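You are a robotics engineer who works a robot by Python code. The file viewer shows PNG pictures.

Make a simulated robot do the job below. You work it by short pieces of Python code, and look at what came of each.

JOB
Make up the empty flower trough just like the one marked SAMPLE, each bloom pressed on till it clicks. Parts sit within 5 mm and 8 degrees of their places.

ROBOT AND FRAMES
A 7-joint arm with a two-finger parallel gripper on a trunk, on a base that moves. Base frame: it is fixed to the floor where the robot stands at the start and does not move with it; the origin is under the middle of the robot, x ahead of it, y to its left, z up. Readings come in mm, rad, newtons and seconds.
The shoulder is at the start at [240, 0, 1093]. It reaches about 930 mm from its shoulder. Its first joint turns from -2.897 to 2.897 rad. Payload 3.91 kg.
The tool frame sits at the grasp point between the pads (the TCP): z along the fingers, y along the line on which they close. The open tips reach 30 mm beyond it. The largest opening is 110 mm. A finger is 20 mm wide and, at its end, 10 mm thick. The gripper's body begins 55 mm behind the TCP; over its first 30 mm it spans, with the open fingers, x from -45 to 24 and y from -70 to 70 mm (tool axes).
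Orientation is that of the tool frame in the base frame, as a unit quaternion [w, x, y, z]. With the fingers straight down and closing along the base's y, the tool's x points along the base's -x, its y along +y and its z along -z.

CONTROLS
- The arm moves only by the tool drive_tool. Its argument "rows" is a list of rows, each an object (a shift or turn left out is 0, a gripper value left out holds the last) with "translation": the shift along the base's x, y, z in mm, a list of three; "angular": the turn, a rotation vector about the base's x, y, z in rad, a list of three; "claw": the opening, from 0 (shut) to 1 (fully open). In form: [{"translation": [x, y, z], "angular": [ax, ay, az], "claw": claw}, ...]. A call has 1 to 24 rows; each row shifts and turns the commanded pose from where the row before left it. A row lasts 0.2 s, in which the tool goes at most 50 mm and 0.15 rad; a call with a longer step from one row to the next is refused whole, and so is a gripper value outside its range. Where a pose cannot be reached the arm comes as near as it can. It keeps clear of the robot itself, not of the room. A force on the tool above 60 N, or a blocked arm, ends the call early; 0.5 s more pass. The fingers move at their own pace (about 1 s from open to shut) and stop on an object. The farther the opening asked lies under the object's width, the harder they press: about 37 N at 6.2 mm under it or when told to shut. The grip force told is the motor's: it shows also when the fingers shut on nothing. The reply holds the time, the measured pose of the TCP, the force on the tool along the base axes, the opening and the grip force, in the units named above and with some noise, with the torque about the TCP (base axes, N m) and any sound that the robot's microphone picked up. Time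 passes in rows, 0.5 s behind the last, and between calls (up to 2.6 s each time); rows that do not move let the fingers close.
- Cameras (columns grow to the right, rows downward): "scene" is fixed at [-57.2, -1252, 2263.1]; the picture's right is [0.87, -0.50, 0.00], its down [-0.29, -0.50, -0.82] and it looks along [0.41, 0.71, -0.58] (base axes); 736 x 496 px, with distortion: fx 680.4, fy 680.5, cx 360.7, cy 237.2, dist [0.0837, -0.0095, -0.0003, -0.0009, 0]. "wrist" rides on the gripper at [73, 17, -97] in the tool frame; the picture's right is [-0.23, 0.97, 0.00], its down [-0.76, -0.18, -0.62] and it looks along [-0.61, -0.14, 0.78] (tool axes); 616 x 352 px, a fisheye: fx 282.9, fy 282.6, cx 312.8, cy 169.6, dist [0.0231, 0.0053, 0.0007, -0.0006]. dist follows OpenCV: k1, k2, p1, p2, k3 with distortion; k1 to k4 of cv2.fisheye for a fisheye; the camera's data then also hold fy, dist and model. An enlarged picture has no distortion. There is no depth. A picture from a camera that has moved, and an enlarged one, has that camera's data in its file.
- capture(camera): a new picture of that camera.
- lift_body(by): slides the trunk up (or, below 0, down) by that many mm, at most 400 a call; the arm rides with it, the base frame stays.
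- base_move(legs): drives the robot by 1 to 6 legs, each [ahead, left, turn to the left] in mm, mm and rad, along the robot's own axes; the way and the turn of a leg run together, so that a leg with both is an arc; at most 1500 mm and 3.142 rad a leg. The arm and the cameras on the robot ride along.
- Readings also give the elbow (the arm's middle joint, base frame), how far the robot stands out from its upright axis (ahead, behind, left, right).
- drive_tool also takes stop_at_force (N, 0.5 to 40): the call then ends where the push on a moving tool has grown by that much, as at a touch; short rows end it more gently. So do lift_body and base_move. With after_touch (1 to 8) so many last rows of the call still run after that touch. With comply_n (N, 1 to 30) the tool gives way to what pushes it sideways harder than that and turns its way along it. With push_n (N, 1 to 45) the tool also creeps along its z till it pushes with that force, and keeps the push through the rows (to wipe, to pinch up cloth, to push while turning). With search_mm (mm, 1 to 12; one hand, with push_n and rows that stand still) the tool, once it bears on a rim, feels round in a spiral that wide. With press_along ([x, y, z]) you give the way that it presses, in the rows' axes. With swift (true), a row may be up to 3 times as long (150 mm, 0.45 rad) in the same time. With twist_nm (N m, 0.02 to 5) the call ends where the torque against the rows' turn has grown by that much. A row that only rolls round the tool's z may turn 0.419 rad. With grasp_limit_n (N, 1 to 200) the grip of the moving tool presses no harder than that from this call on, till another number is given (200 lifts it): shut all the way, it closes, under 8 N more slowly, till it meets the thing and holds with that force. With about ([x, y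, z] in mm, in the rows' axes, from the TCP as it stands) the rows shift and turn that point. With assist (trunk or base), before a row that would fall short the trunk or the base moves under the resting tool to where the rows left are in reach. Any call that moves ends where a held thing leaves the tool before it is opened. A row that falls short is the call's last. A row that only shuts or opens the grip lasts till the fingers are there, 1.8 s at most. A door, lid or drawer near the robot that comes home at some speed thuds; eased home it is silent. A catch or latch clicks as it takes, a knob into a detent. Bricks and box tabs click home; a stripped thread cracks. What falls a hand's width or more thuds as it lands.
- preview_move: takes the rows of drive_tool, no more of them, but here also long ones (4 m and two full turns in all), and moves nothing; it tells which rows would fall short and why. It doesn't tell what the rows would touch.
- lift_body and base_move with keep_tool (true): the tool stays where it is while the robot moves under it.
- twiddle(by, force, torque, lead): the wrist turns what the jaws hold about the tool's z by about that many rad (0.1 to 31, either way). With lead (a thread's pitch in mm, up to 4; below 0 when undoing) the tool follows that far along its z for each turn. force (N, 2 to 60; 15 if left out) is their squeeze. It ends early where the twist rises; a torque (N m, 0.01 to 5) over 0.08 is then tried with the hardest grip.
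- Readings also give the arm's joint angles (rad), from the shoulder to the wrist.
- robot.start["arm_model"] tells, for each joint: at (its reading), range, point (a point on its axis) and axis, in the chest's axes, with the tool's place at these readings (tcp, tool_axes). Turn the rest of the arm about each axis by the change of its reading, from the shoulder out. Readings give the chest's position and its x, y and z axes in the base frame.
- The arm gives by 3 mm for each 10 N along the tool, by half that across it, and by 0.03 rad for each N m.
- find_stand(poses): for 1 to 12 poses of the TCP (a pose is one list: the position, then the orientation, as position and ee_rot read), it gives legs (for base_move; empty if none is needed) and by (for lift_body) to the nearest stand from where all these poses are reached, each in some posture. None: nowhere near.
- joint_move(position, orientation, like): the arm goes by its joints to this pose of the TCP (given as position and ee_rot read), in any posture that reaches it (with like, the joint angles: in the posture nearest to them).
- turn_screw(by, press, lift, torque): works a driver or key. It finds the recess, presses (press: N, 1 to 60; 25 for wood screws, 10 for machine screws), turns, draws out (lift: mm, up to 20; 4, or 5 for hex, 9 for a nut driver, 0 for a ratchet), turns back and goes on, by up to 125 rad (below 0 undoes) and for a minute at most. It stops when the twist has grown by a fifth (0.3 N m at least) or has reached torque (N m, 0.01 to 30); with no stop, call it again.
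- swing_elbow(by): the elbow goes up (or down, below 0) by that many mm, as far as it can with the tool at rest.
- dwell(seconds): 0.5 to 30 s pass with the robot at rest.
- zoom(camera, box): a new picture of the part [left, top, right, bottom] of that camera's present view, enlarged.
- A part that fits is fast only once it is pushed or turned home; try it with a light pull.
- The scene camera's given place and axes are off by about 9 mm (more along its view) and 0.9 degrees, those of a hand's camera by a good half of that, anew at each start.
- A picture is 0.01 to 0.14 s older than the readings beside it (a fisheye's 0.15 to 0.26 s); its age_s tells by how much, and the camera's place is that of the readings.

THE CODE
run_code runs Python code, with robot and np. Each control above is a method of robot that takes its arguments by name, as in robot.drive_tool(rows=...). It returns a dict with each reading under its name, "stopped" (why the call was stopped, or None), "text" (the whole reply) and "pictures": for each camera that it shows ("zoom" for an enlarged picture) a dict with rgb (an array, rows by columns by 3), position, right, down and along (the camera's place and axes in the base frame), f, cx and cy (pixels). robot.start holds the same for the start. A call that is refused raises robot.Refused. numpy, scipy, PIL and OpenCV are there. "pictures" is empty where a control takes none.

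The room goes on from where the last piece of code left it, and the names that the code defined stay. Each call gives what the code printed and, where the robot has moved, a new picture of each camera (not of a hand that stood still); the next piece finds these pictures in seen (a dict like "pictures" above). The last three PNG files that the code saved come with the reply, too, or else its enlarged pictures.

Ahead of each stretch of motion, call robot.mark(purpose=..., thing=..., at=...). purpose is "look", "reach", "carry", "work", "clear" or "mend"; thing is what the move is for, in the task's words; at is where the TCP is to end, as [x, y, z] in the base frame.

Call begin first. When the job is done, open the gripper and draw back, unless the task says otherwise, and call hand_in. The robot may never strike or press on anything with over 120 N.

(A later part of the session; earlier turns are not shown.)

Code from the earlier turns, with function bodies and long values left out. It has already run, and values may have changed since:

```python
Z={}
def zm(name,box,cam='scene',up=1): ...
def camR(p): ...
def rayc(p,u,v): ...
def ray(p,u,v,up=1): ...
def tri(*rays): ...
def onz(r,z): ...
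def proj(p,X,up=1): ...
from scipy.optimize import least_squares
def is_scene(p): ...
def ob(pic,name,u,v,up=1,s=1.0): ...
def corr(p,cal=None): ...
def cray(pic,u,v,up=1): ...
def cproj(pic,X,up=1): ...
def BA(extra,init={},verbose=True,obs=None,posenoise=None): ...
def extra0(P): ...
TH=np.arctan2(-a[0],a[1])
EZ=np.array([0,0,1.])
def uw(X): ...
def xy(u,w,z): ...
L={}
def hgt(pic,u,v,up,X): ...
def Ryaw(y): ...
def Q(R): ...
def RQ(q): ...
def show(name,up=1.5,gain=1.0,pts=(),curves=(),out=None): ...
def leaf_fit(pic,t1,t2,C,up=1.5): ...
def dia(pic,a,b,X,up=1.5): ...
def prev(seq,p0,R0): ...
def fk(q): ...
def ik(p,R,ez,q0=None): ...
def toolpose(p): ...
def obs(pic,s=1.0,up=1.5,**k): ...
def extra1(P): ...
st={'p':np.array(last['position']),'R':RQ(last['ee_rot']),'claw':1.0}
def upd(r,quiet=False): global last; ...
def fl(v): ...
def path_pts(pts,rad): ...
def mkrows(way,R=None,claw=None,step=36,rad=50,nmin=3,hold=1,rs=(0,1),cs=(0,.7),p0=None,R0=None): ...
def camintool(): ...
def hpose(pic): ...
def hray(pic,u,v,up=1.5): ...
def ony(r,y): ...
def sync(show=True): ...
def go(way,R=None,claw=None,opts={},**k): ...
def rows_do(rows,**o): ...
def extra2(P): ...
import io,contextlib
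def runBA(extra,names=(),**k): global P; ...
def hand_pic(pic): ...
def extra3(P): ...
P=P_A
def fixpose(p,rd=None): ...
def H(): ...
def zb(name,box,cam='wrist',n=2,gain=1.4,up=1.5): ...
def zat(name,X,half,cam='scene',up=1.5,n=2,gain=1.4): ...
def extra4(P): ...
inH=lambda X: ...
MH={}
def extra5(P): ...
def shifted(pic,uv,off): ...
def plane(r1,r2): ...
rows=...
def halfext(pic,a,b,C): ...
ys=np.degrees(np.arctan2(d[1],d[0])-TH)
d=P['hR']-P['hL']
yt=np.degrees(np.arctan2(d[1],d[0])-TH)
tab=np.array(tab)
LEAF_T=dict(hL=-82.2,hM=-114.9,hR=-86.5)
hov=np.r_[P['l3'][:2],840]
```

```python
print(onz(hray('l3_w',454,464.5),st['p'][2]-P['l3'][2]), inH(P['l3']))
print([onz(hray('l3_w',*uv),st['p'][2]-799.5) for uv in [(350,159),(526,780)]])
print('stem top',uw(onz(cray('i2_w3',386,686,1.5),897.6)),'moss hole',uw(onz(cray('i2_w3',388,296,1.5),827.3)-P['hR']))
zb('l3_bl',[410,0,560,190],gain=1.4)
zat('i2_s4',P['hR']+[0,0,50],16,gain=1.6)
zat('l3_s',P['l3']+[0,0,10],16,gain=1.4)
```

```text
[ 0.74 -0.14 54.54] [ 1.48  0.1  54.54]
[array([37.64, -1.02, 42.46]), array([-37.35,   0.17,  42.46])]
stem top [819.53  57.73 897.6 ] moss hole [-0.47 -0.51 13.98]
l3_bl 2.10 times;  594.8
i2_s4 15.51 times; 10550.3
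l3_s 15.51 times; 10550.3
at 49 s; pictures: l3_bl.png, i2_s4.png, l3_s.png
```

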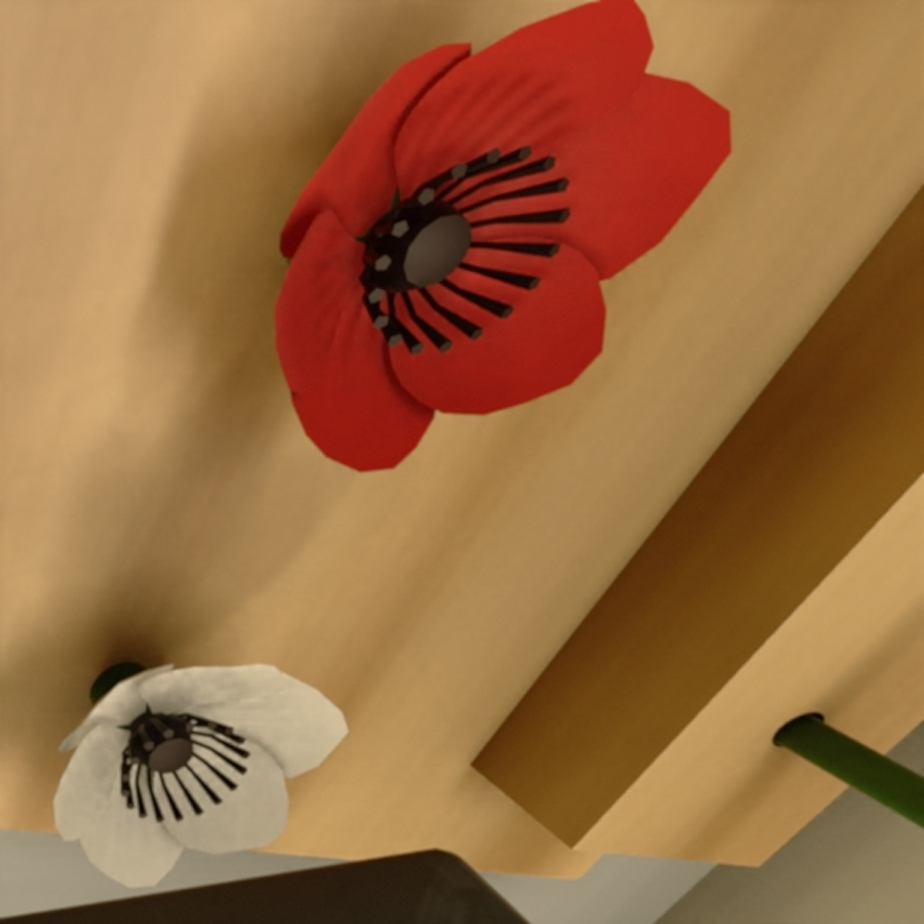

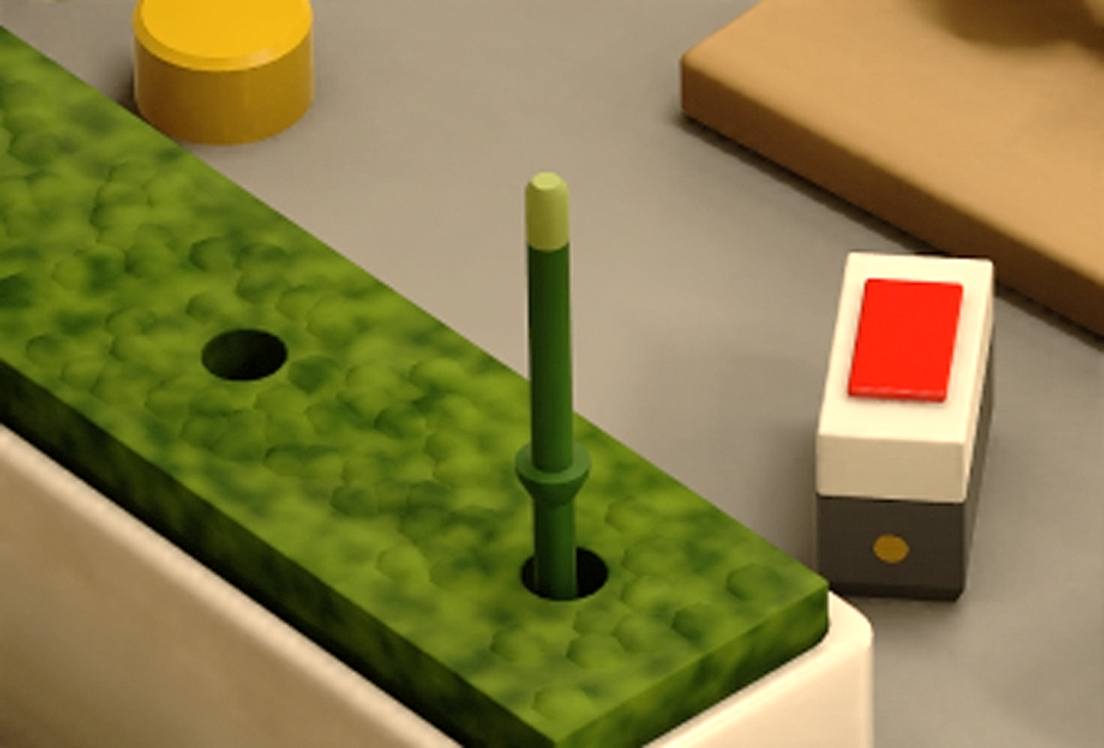

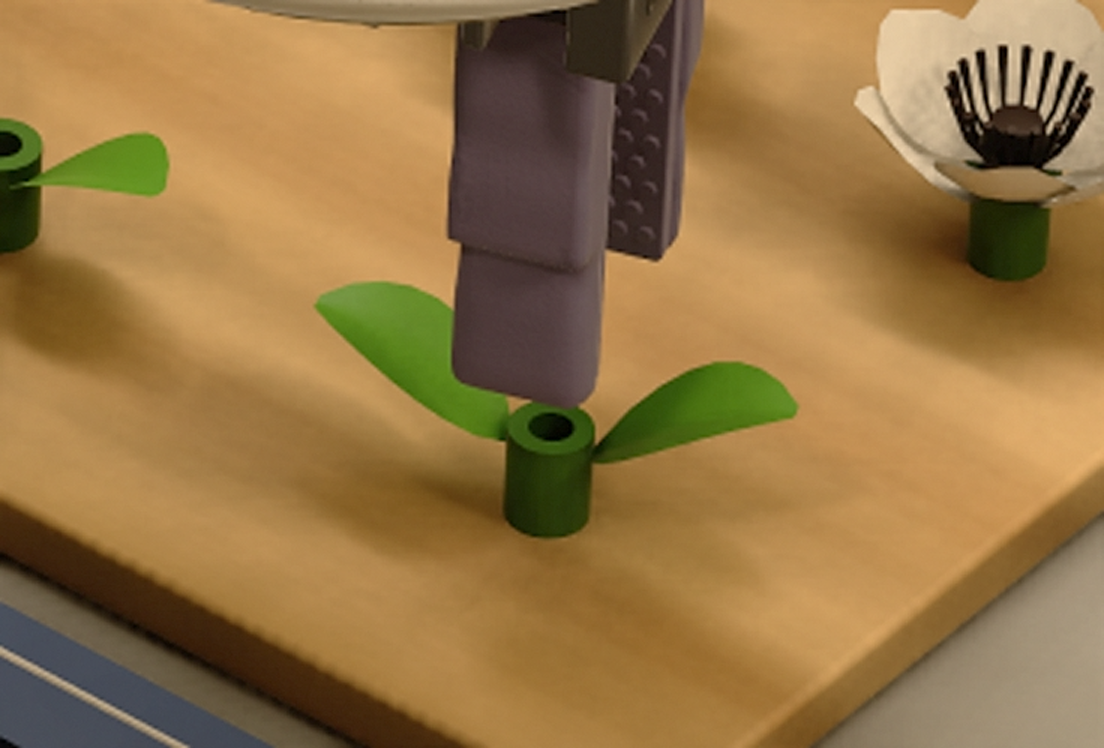

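```python
obs('l3_w',l3=(454,464.5)); obs('l3_bl',s=1.5,rd=(437,251),wh=(170,755),rkFR=(572,848),rkFRb=(471,765),s3h=(798,730)); obs('l3_s',l3=(551,427.5))
print(hgt('i2_s4',546,180,1.5,P['hR']),hgt('i2_s4',553,463,1.5,P['hR']))
c=onz(cray('l3_w',454,464.5,1.5),P['l3'][2])
r=go(np.r_[c[:2],802.5],Ryaw(TH+np.radians(-70.5)),step=7,opts=dict(stop_at_force=4))
zb('l3_w2',[230,40,390,210],gain=1.6)
def ring_center(pic,X,rad,dark=True):
    # centre of a round hole near X, from edges along radial lines on the plane z=X[2]
    from scipy.ndimage import map_coordinates,gaussian_filter
    g=gaussian_filter(np.asarray(Z[pic]['rgb'],float)[...,1],1); pc=corr(Z[pic]); R=camR(pc); X=np.array(X,float)
    for it in range(3):
        th=np.linspace(0,2*np.pi,48,endpoint=False); rr=np.linspace(rad*.55,rad*1.45,60)
        G=X+np.stack([np.outer(np.cos(th),rr),np.outer(np.sin(th),rr),np.zeros((48,60))],-1)
        cc=(G-pc['position'])@R; v=map_coordinates(g,[pc['f']*cc[...,1]/cc[...,2]+pc['cy'],pc['f']*cc[...,0]/cc[...,2]+pc['cx']],order=1)
        d=np.gradient(v,axis=1)*(1 if dark else -1); k=d.argmax(1); E=G[np.arange(48),k][:,:2]
        s=least_squares(lambda x:np.linalg.norm(E-x[:2],axis=1)-x[2],[X[0],X[1],rad],loss='cauchy',f_scale=.1); X[:2]=s.x[:2]
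    return X,s.x[2],np.median(np.abs(s.fun))
c,rad,e=ring_center('l3_w2',c,3.4); print(inH(c),rad,e)
if not r['stopped'] and abs(inH(c)[1])<1.5 and abs(inH(c)[0])<3 and e<.15:
    rows_do([{'claw':0.0}],grasp_limit_n=20)
    zb('l3_w3',[230,40,390,210],gain=1.6)
    zat('l3_s2',P['l3']+[0,0,10],16,gain=1.4)
```

```text
(np.float64(898.0), np.float64(0.1)) (np.float64(847.3), np.float64(0.0))
clock: 51.8 | position: [996.9, 262.5, 801.2] | ee_rot: [0.0, 0.433, 0.902, 0.003] | wrist_force: [-0.5, 0.3, 0.0] | ft_torque: [0.01, -0.01, 0.02] | opening: 28.0 | gripper_force: 0.0 | joint angles: [1.059, 1.597, -1.986, 1.71, -1.604, 1.152, -1.257] | elbow: [788.7, 9.3, 1153.8] | joints allow a turn about the tool's z of: [4.189, -1.745] | chest position: [400.7, 187.0, 1158.1]
H [997.45 262.07 801.23] uw [1027.54  -87.98  801.23] yaw(b) -70.95 tilt mrad [-2.45 -4.38]
l3_w2 3.33 times;  943.1
[ 0.5   0.77 13.82] 3.357977520343704 0.02303467633115286
clock: 53.0 | position: [997.1, 262.6, 801.3] | ee_rot: [0.0, 0.432, 0.902, 0.003] | wrist_force: [0.7, 0.3, -0.1] | mean force: [-0.05, -0.02, 0.27] | ft_torque: [0.02, -0.02, -0.02] | opening: 11.9 | gripper_force: 19.6 | joint angles: [1.059, 1.597, -1.986, 1.71, -1.602, 1.152, -1.258] | elbow: [788.7, 9.3, 1153.8] | joints allow a turn about the tool's z of: [4.189, -1.745] | chest position: [400.8, 187.0, 1158.0]
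H [997.61 262.18 801.34] uw [1027.73  -87.92  801.34] yaw(b) -70.84 tilt mrad [-2.39 -4.3 ]
l3_w3 3.33 times;  943.1
l3_s2 15.51 times; 10550.3
at 53 s; pictures: scene, wrist, l3_w2.png, l3_w3.png, l3_s2.png
```

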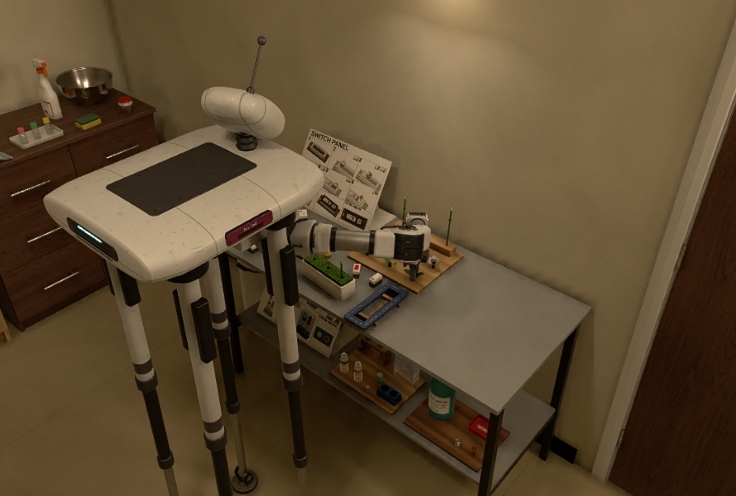

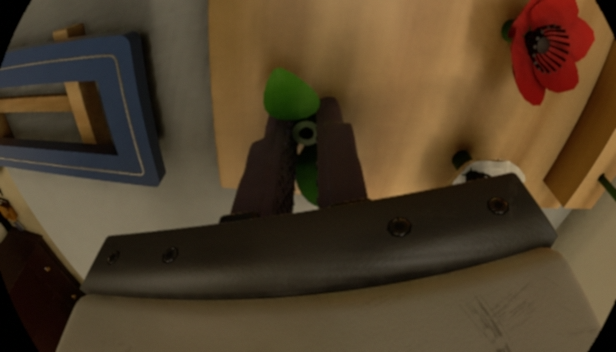

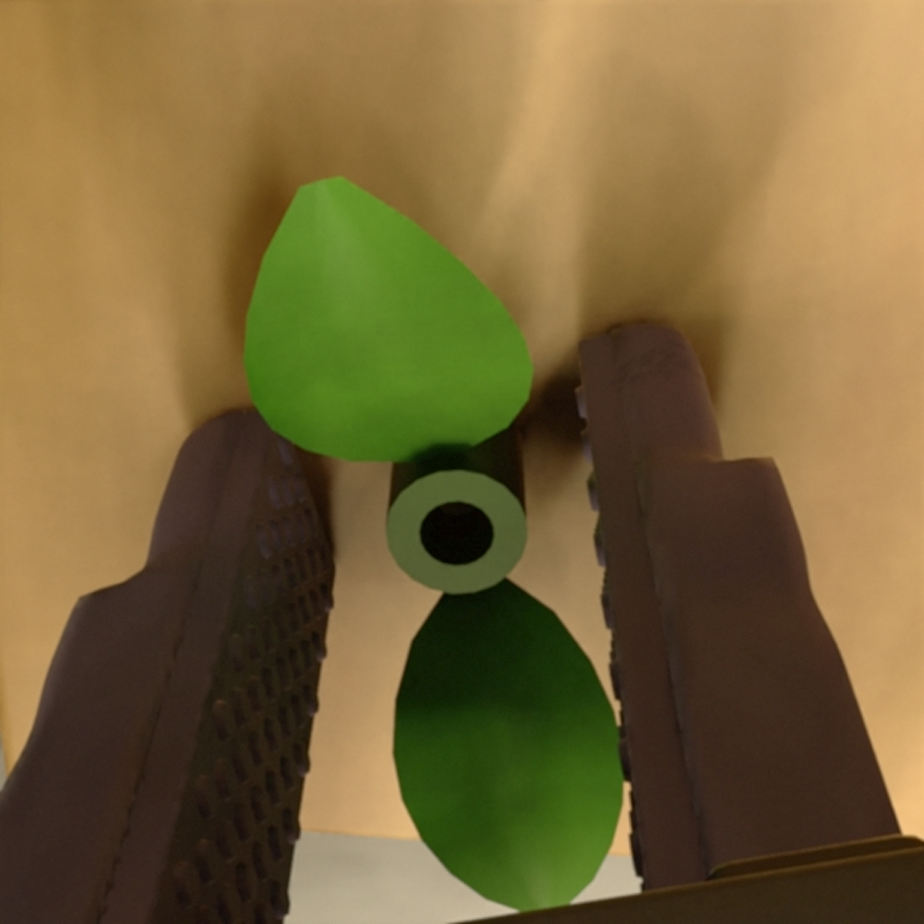

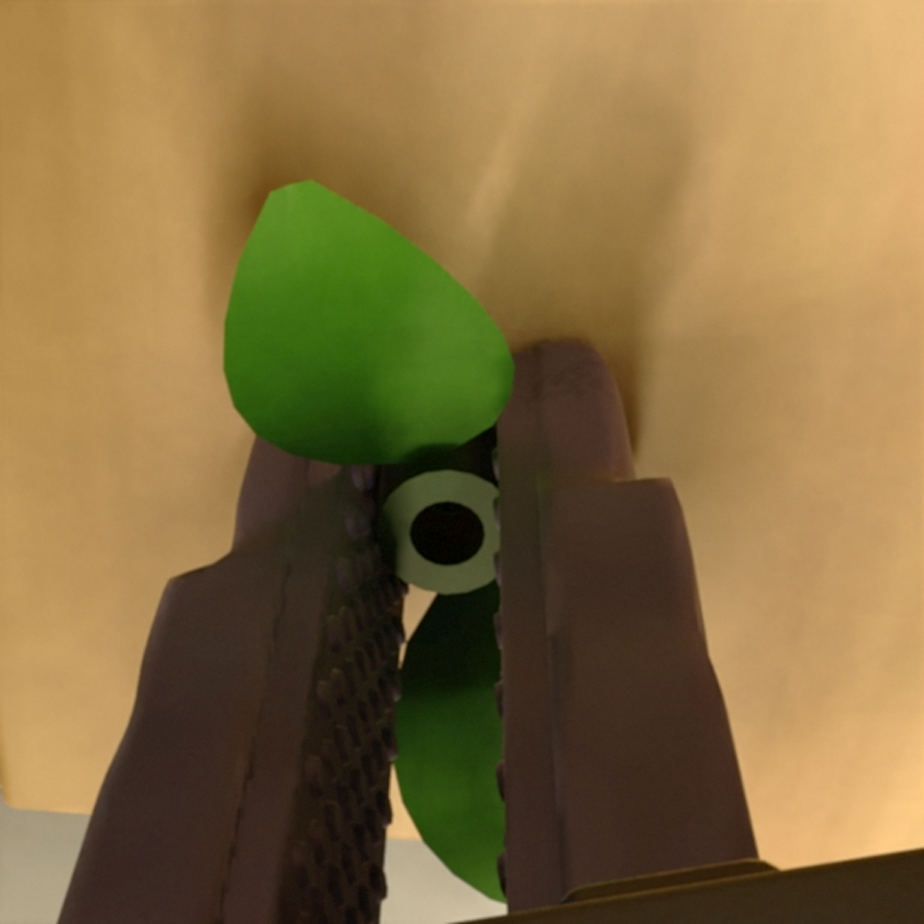

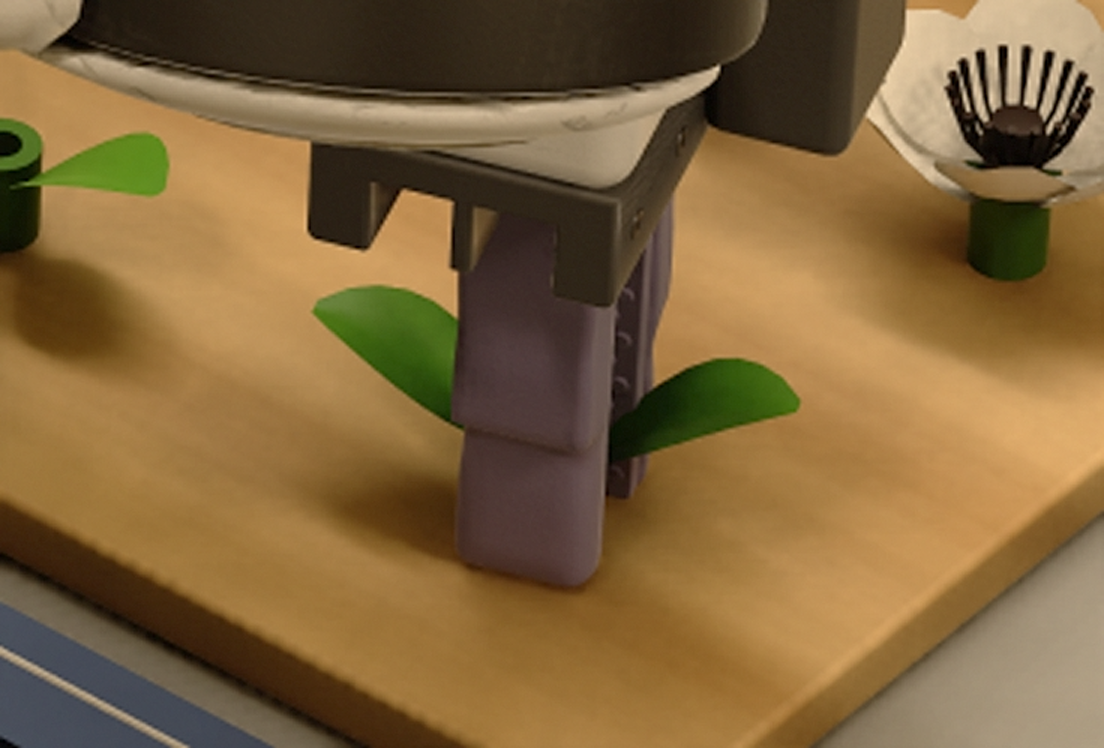

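```python
c,rad,e=ring_center('l3_w3',c,3.4); ch=inH(c); print(ch,rad,e)
tipH=onz(hray('l3_w3',291,186),ch[2]-13); dl=-np.degrees(np.arctan2(tipH[1]-ch[1],tipH[0]-ch[0])); print(tipH,'leaf minus tool yaw',dl)
for n,uv in dict(hL=(363,197),hM=(554.5,327.5),hR=(752.5,463)).items():
    MH[n]=ring_center('sc_t6',onz(cray('sc_t6',*uv,1.5),827.3),6.35)[0]; print(uw(MH[n]-P[n]))
TOP={'hR':np.r_[(P['hR']+xy(.4,.3,0))[:2],897.8]}
Rg=Ryaw(TH+np.radians(LEAF_T['hR']-dl)); cb=ch+[0,0,17.3]
hov=TOP['hR']+[0,0,8]-Rg.apply(cb)
robot.mark(purpose='carry',thing='leaf collar',at=fl(hov-[0,0,59]))
go([np.r_[st['p'][:2],hov[2]+32],hov+[0,0,32],hov],Rg,step=32,rad=95,rs=(.25,.9),hold=2)
zb('k3_w',[190,0,400,160],gain=1.8)
zat('k3_s',TOP['hR']+[0,0,-15],16,gain=1.6)
```

```text
[ 0.62 -0.11 13.92] 3.3787159460202076 0.009015494427515591
[37.43 -1.79  0.92] leaf minus tool yaw 2.6110692389735473
[ 0.44 -0.74 13.98]
[ 0.65 -0.68 13.98]
[ 0.91 -0.7  13.98]
clock: 57.2 | position: [755.2, 328.8, 936.7] | ee_rot: [-0.001, 0.568, 0.823, -0.001] | wrist_force: [0.5, -1.1, 0.4] | mean force: [0.11, 0.25, 0.0] | ft_torque: [0.01, -0.01, -0.05] | opening: 11.8 | gripper_force: 19.5 | joint angles: [1.175, 1.847, -1.724, 2.534, -1.531, 1.258, -0.262] | elbow: [753.4, -15.3, 1251.8] | joints allow a turn about the tool's z of: [3.316, -2.618] | chest position: [400.8, 187.0, 1158.4]
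H [755.5  328.58 936.75] uw [821.96  55.9  936.75] yaw(b) -88.92 tilt mrad [2.85 0.12]
k3_w 2.46 times;  696.3
k3_s 15.51 times; 10550.3
at 57 s; pictures: scene, wrist, k3_w.png, k3_s.png
```

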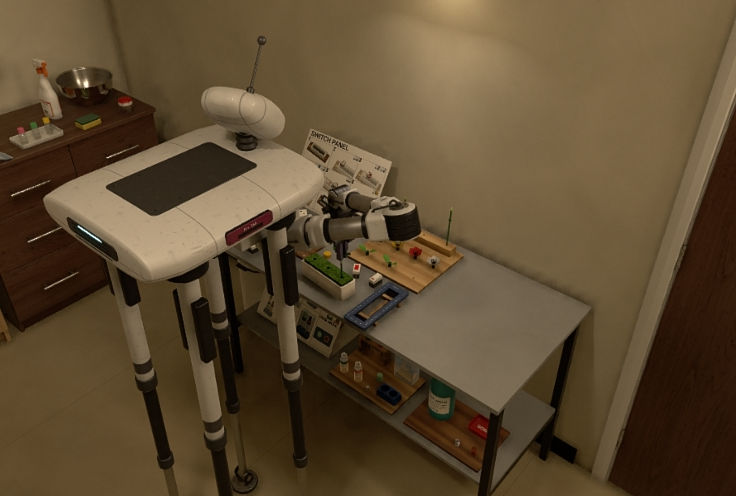

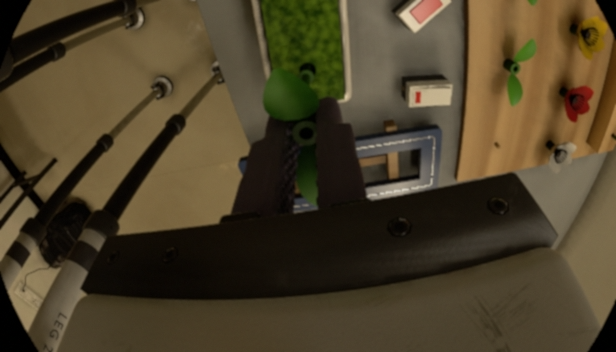

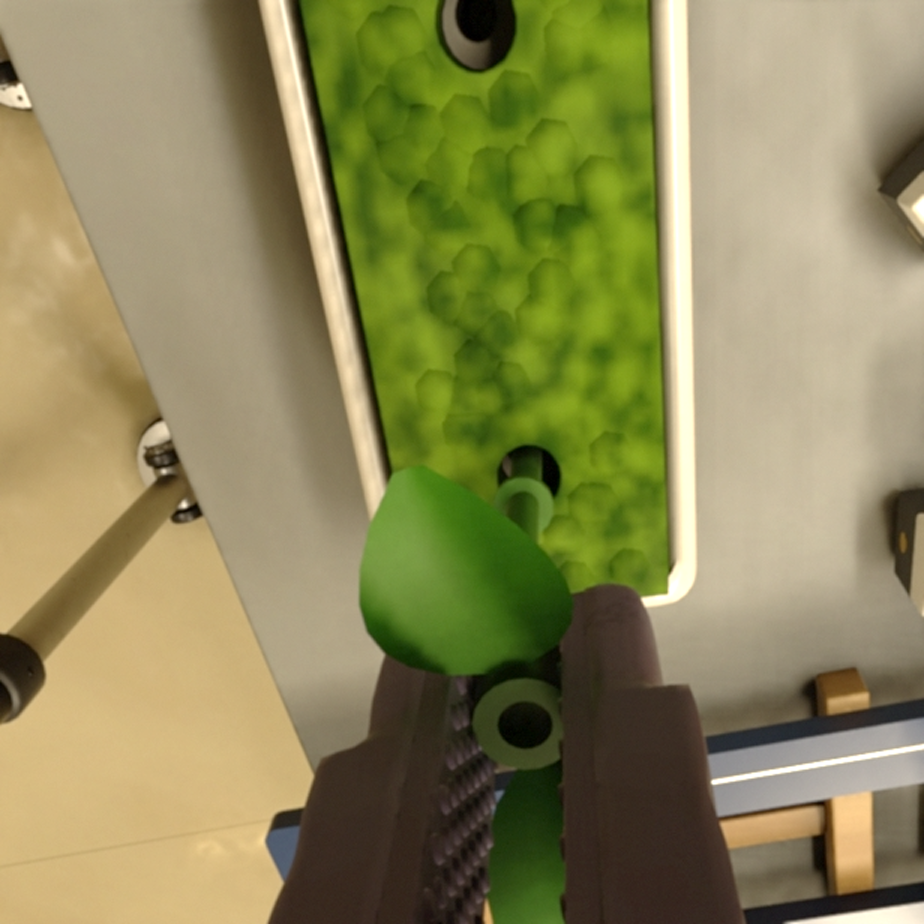

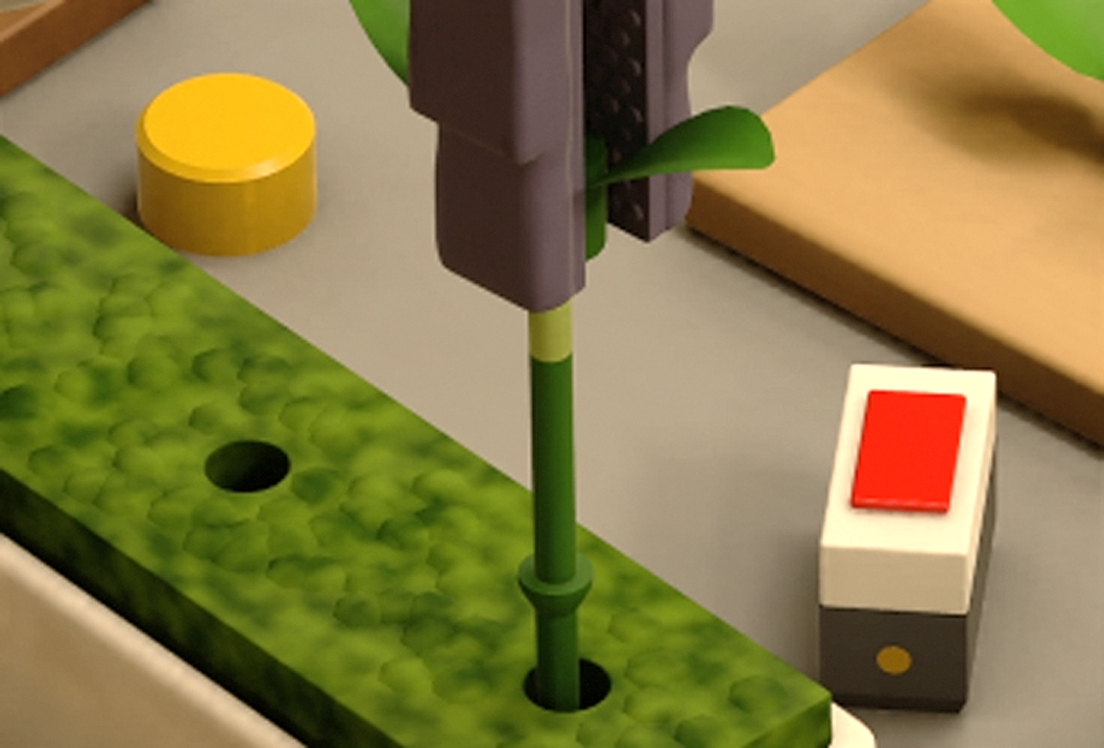

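```python
zb('k3_w2',[280,45,340,105],gain=1.8)
zb('k3_w3',[230,0,370,20],gain=1.8)
a=ring_center('k3_w2',MH['hR'],6.35); print('R',uw(a[0]-MH['hR']),a[1:])
b=ring_center('k3_w3',MH['hM'],6.35); print('M',uw(b[0]-MH['hM']),b[1:])
b2=ring_center('k3_w3',P['hM'],3.4); print('hM',uw(b2[0]-P['hM']),b2[1:])
c=ring_center('k3_w',st['p']+st['R'].apply(ch),3.4); print(inH(c[0]),c[1:])
cbw=st['p']+st['R'].apply(cb); print('collar-top by readings',uw(cbw-TOP['hR']))
vd=TOP['hR']-corr(Z['k3_s'])['position'];vd[2]=0;vd/=np.linalg.norm(vd);vr=np.cross(vd,EZ);print('scene right',uw(vr))
print(cproj('k3_s',cbw+6.4*vr,1.5),cproj('k3_s',TOP['hR']-[0,0,8],1.5),[cproj('k3_s',st['p']+st['R'].apply([-9.6,y,29.5]),1.5) for y in (6.6,-6.6)])
```

```text
k3_w2 8.12 times;  2297.9
k3_w3 3.81 times;  1077.2
R [-0.91 -0.87  0.  ] (np.float64(6.3361720498098), np.float64(0.053528100236094556))
M [-0.91 -0.65  0.  ] (np.float64(6.259633019518915), np.float64(0.0383923455560895))
hM [-0.79 -0.2   0.  ] (np.float64(3.476775239876171), np.float64(0.051495750328469425))
[ 0.65 -0.19 13.92] (np.float64(3.3682147915731107), np.float64(0.009688267068061363))
collar-top by readings [ 1.14 -0.81  7.74]
scene right [ 0.68 -0.73  0.  ]
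[603.97 243.87] [550.64 335.44] [array([644.53, 241.16]), array([582.77, 284.77])]
at 57 s; pictures: k3_w2.png, k3_w3.png
```

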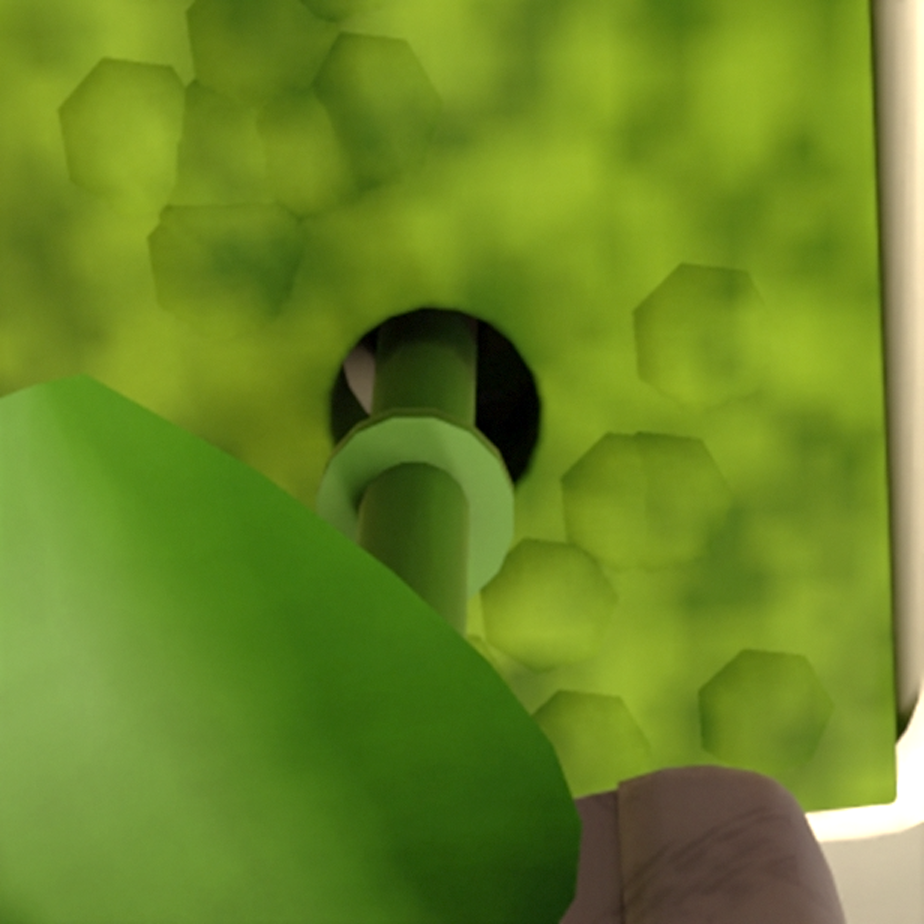

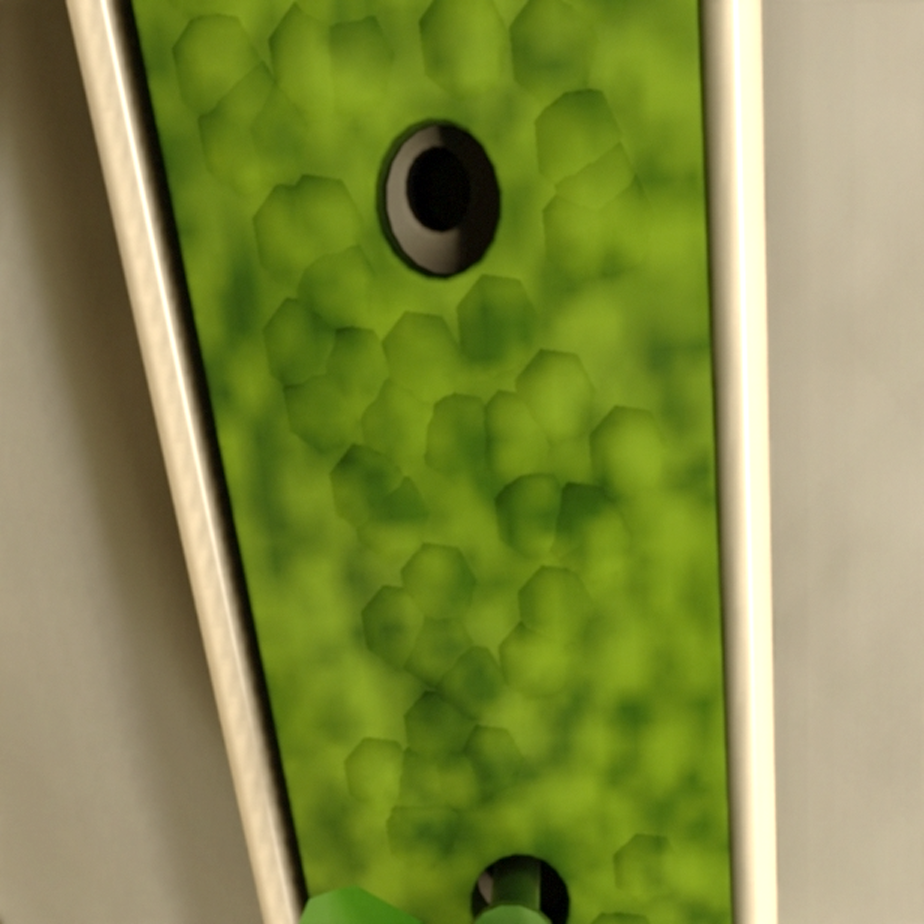

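```python
for n in MH: MH[n]=np.r_[(P[n]+xy({'hL':.48,'hM':.55,'hR':.7}[n],-1.08,0))[:2],827.3]
def quiet(f,*a,**k):
    with contextlib.redirect_stdout(io.StringIO()): return f(*a,**k)
def loc(h,name='loc'):
    # true minus read position of the hand, from a moss hole
    quiet(zat,name,MH[h],30,cam='wrist',gain=1.8,n=1)
    a=ring_center(name,MH[h],6.35); print('loc',h,uw(MH[h]-a[0]),round(a[1],2),round(a[2],3)); return MH[h]-a[0]
d=xy(-1.7,.35,-4.2)
rows_do([{'translation':fl(d*k)} for k in (.3,.4,.3)]+[{}])
o=loc('hR'); cbw=st['p']+o+st['R'].apply(cb); print(uw(cbw-TOP['hR']))
zat('k3_s2',TOP['hR']+[0,0,-15],16,gain=1.6); print(cproj('k3_s2',cbw+6.4*vr,1.5))
```

```text
clock: 58.1 | position: [754.7, 328.8, 932.2] | ee_rot: [-0.001, 0.569, 0.822, -0.001] | wrist_force: [-0.5, -0.4, -0.7] | ft_torque: [-0.02, -0.01, 0.0] | opening: 11.8 | gripper_force: 19.2 | joint angles: [1.169, 1.841, -1.738, 2.539, -1.546, 1.253, -0.251] | elbow: [757.2, -14.0, 1248.9] | joints allow a turn about the tool's z of: [3.142, -2.618] | chest position: [400.9, 187.1, 1158.4]
H [754.58 329.09 932.12] uw [821.26  56.68 932.12] yaw(b) -89.02 tilt mrad [3.84 1.05]
loc hR [-0.13 -0.51  0.  ] 6.3 0.082
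[ 0.27 -0.55  3.1 ]
k3_s2 15.51 times; 10550.3
[598.95 272.3 ]
at 58 s; pictures: scene, wrist, loc.png, k3_s2.png
```

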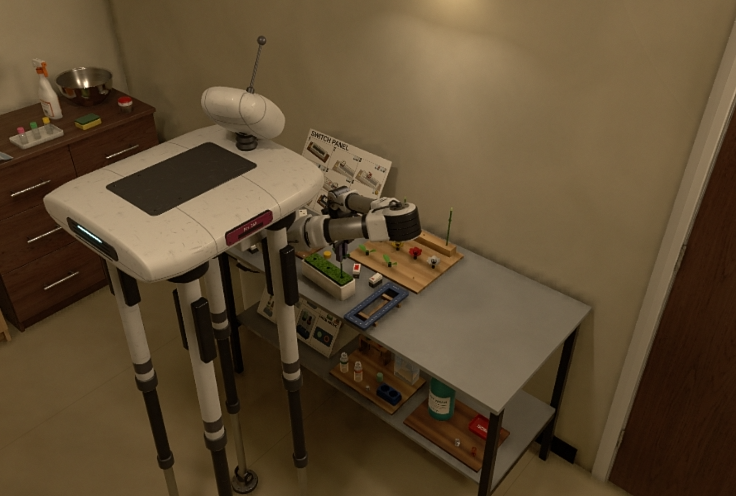

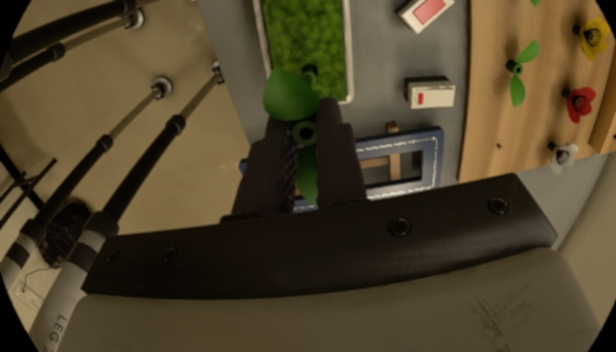

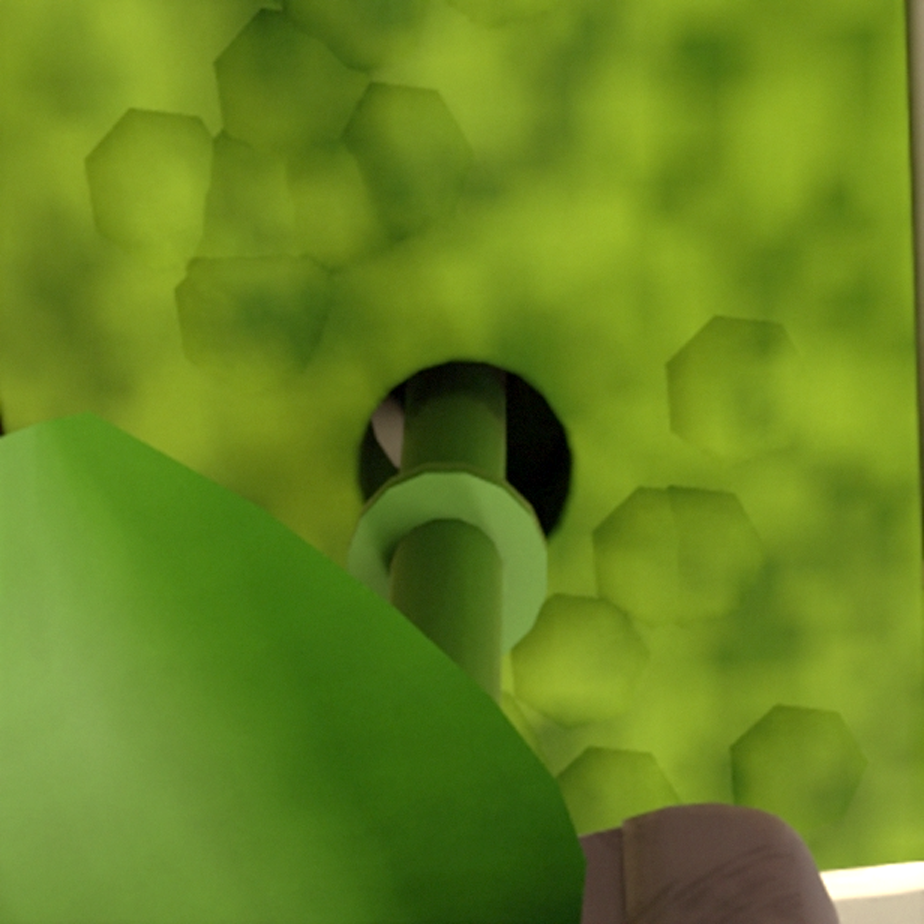

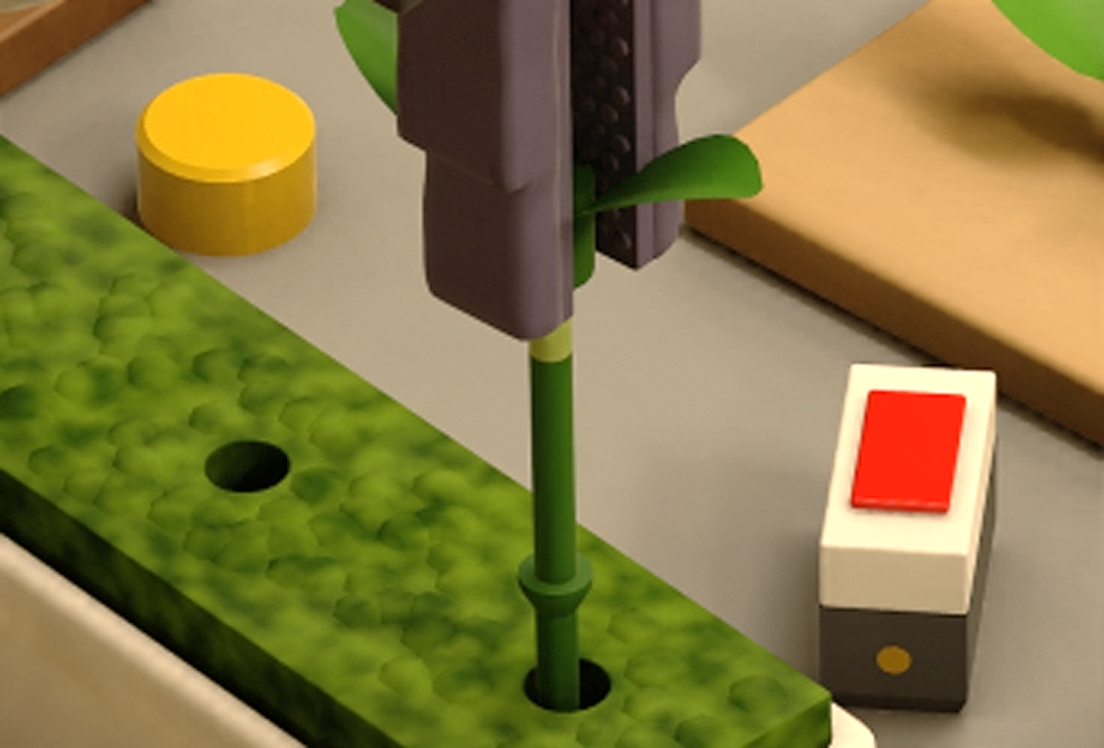

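```python
def down(steps,f): return rows_do([{'translation':[0,0,-float(s)]} for s in steps],stop_at_force=f)
r=down([2,2,2,2,3]+[4.5]*8+[3,2.5,2,2,2],4)
print('collar bottom',st['p'][2]-cb[2])
zb('k3_w4',[230,50,390,220],gain=1.8)
zat('k3_s3',TOP['hR']+[0,0,-30],16,gain=1.6)
```

```text
clock: 62.3 | position: [752.9, 328.7, 877.1] | ee_rot: [-0.001, 0.569, 0.823, -0.002] | wrist_force: [-0.2, 0.0, 0.4] | ft_torque: [0.0, -0.01, -0.02] | opening: 11.8 | gripper_force: 19.2 | joint angles: [1.114, 1.766, -1.922, 2.512, -1.737, 1.208, -0.201] | elbow: [770.7, -4.4, 1216.2] | joints allow a turn about the tool's z of: [3.316, -2.793] | chest position: [400.7, 187.0, 1158.4] | stopped in row 18: the force on the tool changed by as much as was asked; the commanded pose now lies on the row's line, as far along as the tool got
H [753.16 328.82 877.3 ] uw [819.83  56.91 877.3 ] yaw(b) -88.95 tilt mrad [3.07 1.37]
collar bottom 846.0817998368971
k3_w4 3.37 times;  952.9
k3_s3 15.51 times; 10550.3
at 62 s; pictures: scene, wrist, k3_w4.png, k3_s3.png
```

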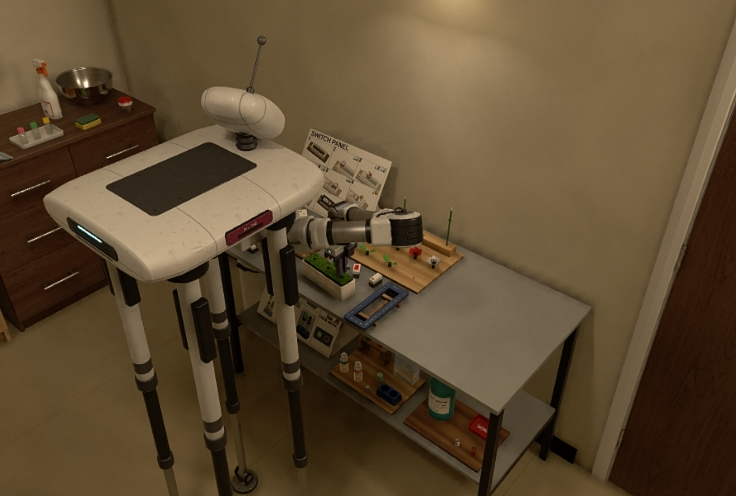

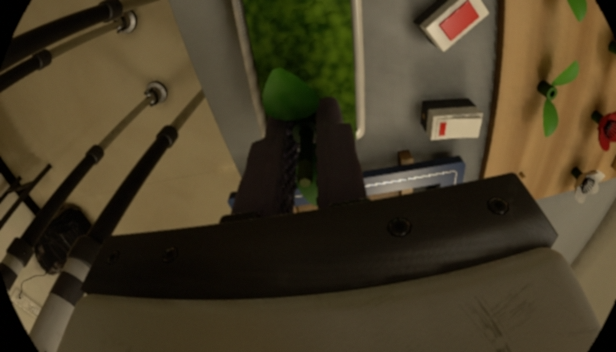

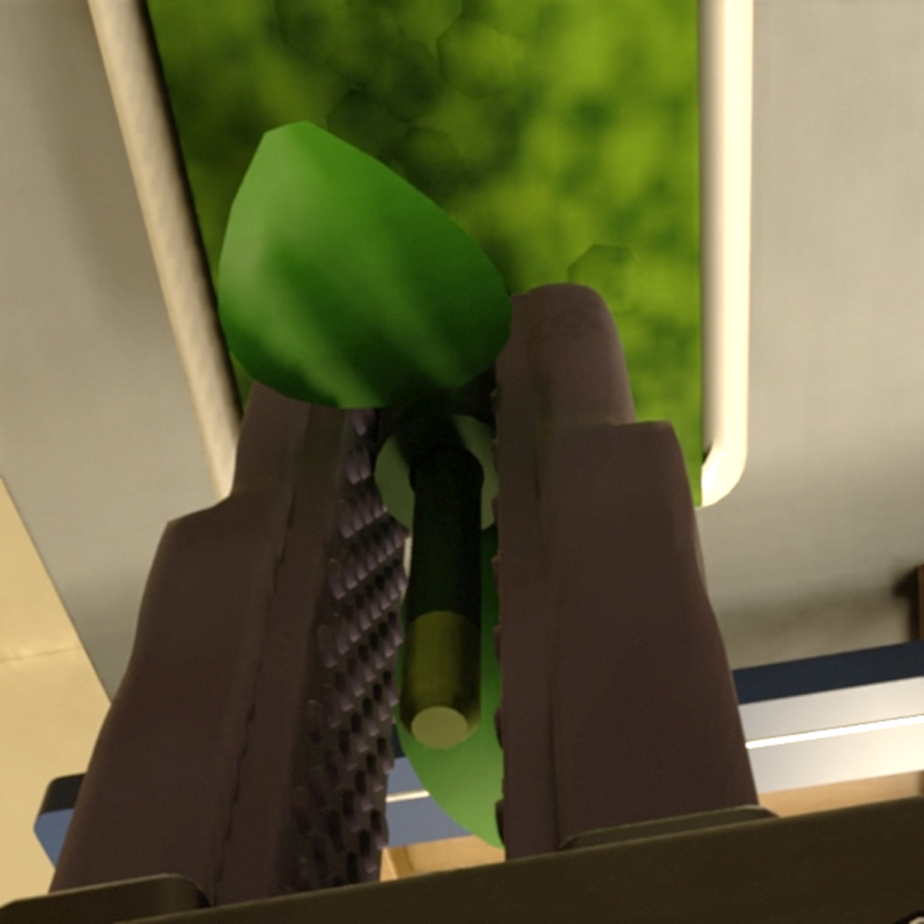

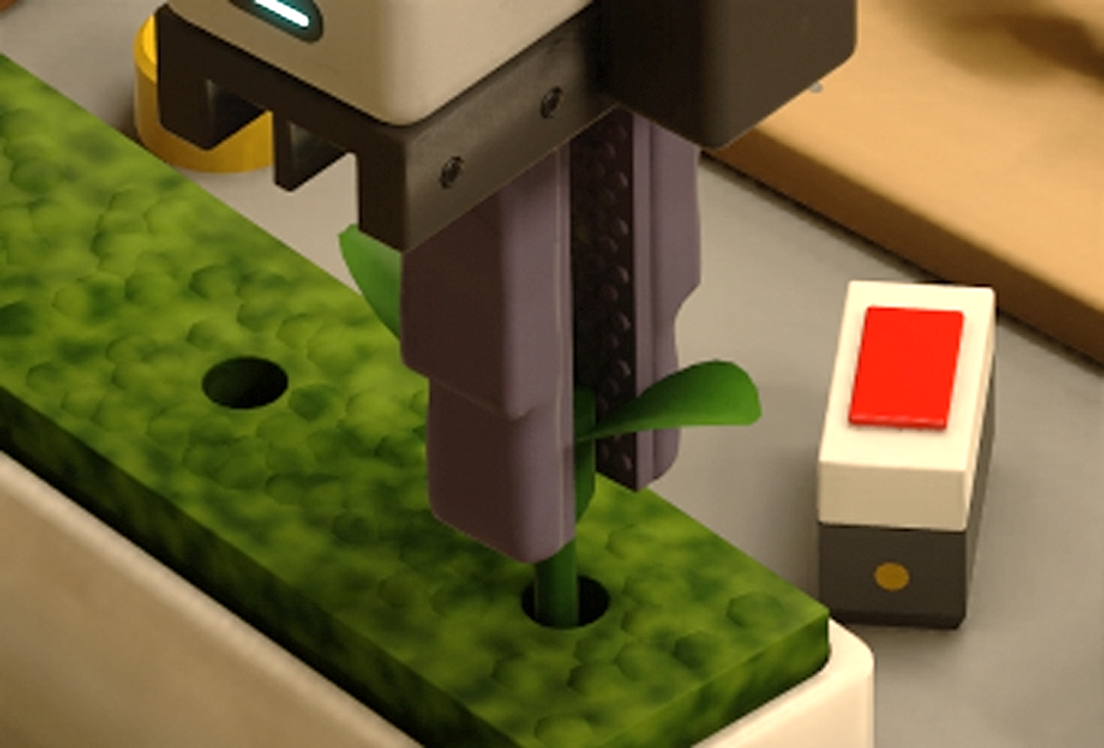

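```python
robot.mark(purpose='clear',thing='leaf collar',at=fl(st['p']+[0,0,65]))
rows_do([{'claw':30/110}])
quiet(zb,'k3_w5',[230,50,390,220],gain=1.8)
hov=np.r_[P['bl'][:2],862]
robot.mark(purpose='reach',thing='blue bloom',at=fl(np.r_[P['bl'][:2],821]))
go([st['p']+[0,0,100],hov+[0,0,55],hov],Ryaw(TH+np.radians(5)),claw=68/110,step=40,rad=42,rs=(.22,.95),cs=(.3,1),hold=2)
zb('bl_w',[245,30,375,160],gain=2.2)
zat('k3_s4',TOP['hR']+[0,0,-30],16,gain=1.6)
```

```text
clock: 63.1 | position: [752.9, 328.7, 877.1] | ee_rot: [-0.001, 0.569, 0.823, -0.002] | wrist_force: [-0.5, -0.1, 0.5] | mean force: [0.15, 0.28, 0.3] | ft_torque: [-0.02, -0.01, -0.01] | opening: 30.1 | gripper_force: 0.0 | joint angles: [1.114, 1.766, -1.922, 2.512, -1.737, 1.208, -0.201] | elbow: [770.7, -4.4, 1216.2] | joints allow a turn about the tool's z of: [3.316, -2.793] | chest position: [400.8, 187.0, 1158.4]
H [753.16 328.81 877.3 ] uw [819.83  56.91 877.3 ] yaw(b) -88.95 tilt mrad [3.09 1.39]
Traceback (most recent call last):
  File "code54", line 7, in <module>
    go([st['p']+[0,0,100],hov+[0,0,55],hov],Ryaw(TH+np.radians(5)),claw=68/110,step=40,rad=42,rs=(.22,.95),cs=(.3,1),hold=2)
    ~~^^^^^^^^^^^^^^^^^^^^^^^^^^^^^^^^^^^^^^^^^^^^^^^^^^^^^^^^^^^^^^^^^^^^^^^^^^^^^^^^^^^^^^^^^^^^^^^^^^^^^^^^^^^^^^^^^^^^^^
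  File "code23", line 10, in go
    r=robot.drive_tool(rows=mkrows(way,R,claw,**k),**opts)
Refused: row 13 steps farther than a row can; nothing moved
at 63 s; pictures: scene, wrist, k3_w5.png
```

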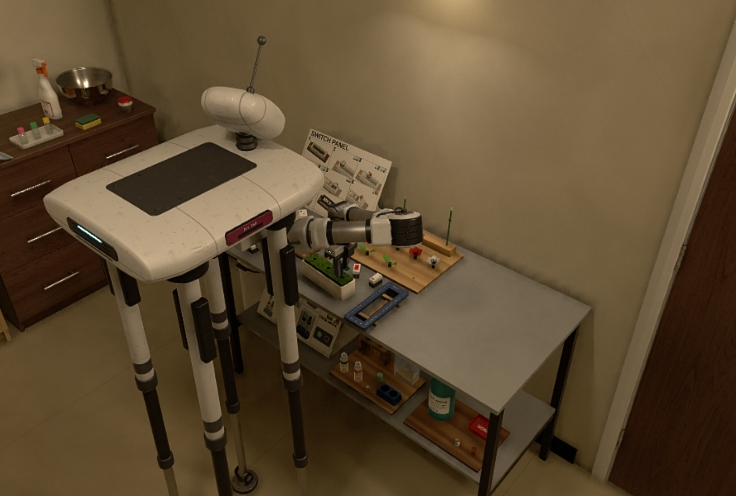

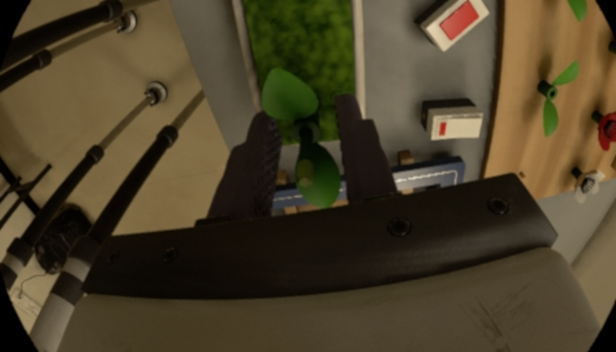

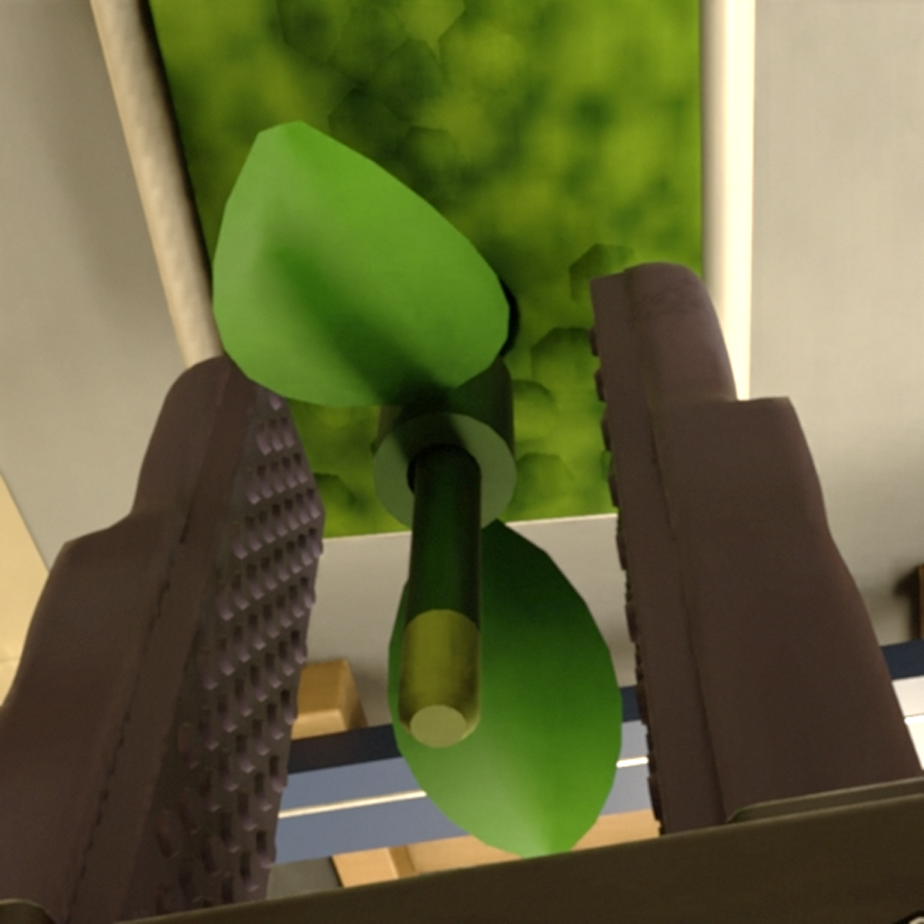

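```python
go([st['p']+[0,0,100],hov+[0,0,55],hov],Ryaw(TH+np.radians(5)),claw=68/110,step=40,rad=42,rs=(.2,1),cs=(.3,1),hold=2)
zb('bl_w',[245,30,375,160],gain=2.2)
zat('k3_s4',TOP['hR']+[0,0,-30],16,gain=1.6)
```

```text
clock: 68.0 | position: [1013.3, 505.5, 862.3] | ee_rot: [0.0, -0.215, 0.977, -0.002] | wrist_force: [1.2, 0.6, -0.6] | mean force: [0.05, 0.15, 0.55] | ft_torque: [0.04, 0.0, -0.01] | opening: 68.0 | gripper_force: 0.2 | joint angles: [0.508, 1.571, -1.812, 1.388, -1.529, 1.339, -2.363] | elbow: [855.4, 189.3, 1147.7] | joints allow a turn about the tool's z of: [5.411, -0.524] | chest position: [400.8, 187.0, 1158.4]
H [1013.3   505.51  862.4 ] uw [1124.2   136.02  862.4 ] yaw(b) 5.21 tilt mrad [-0.61  4.26]
bl_w 4.26 times;  1204.2
k3_s4 15.51 times; 10550.3
at 68 s; pictures: scene, wrist, bl_w.png, k3_s4.png
```

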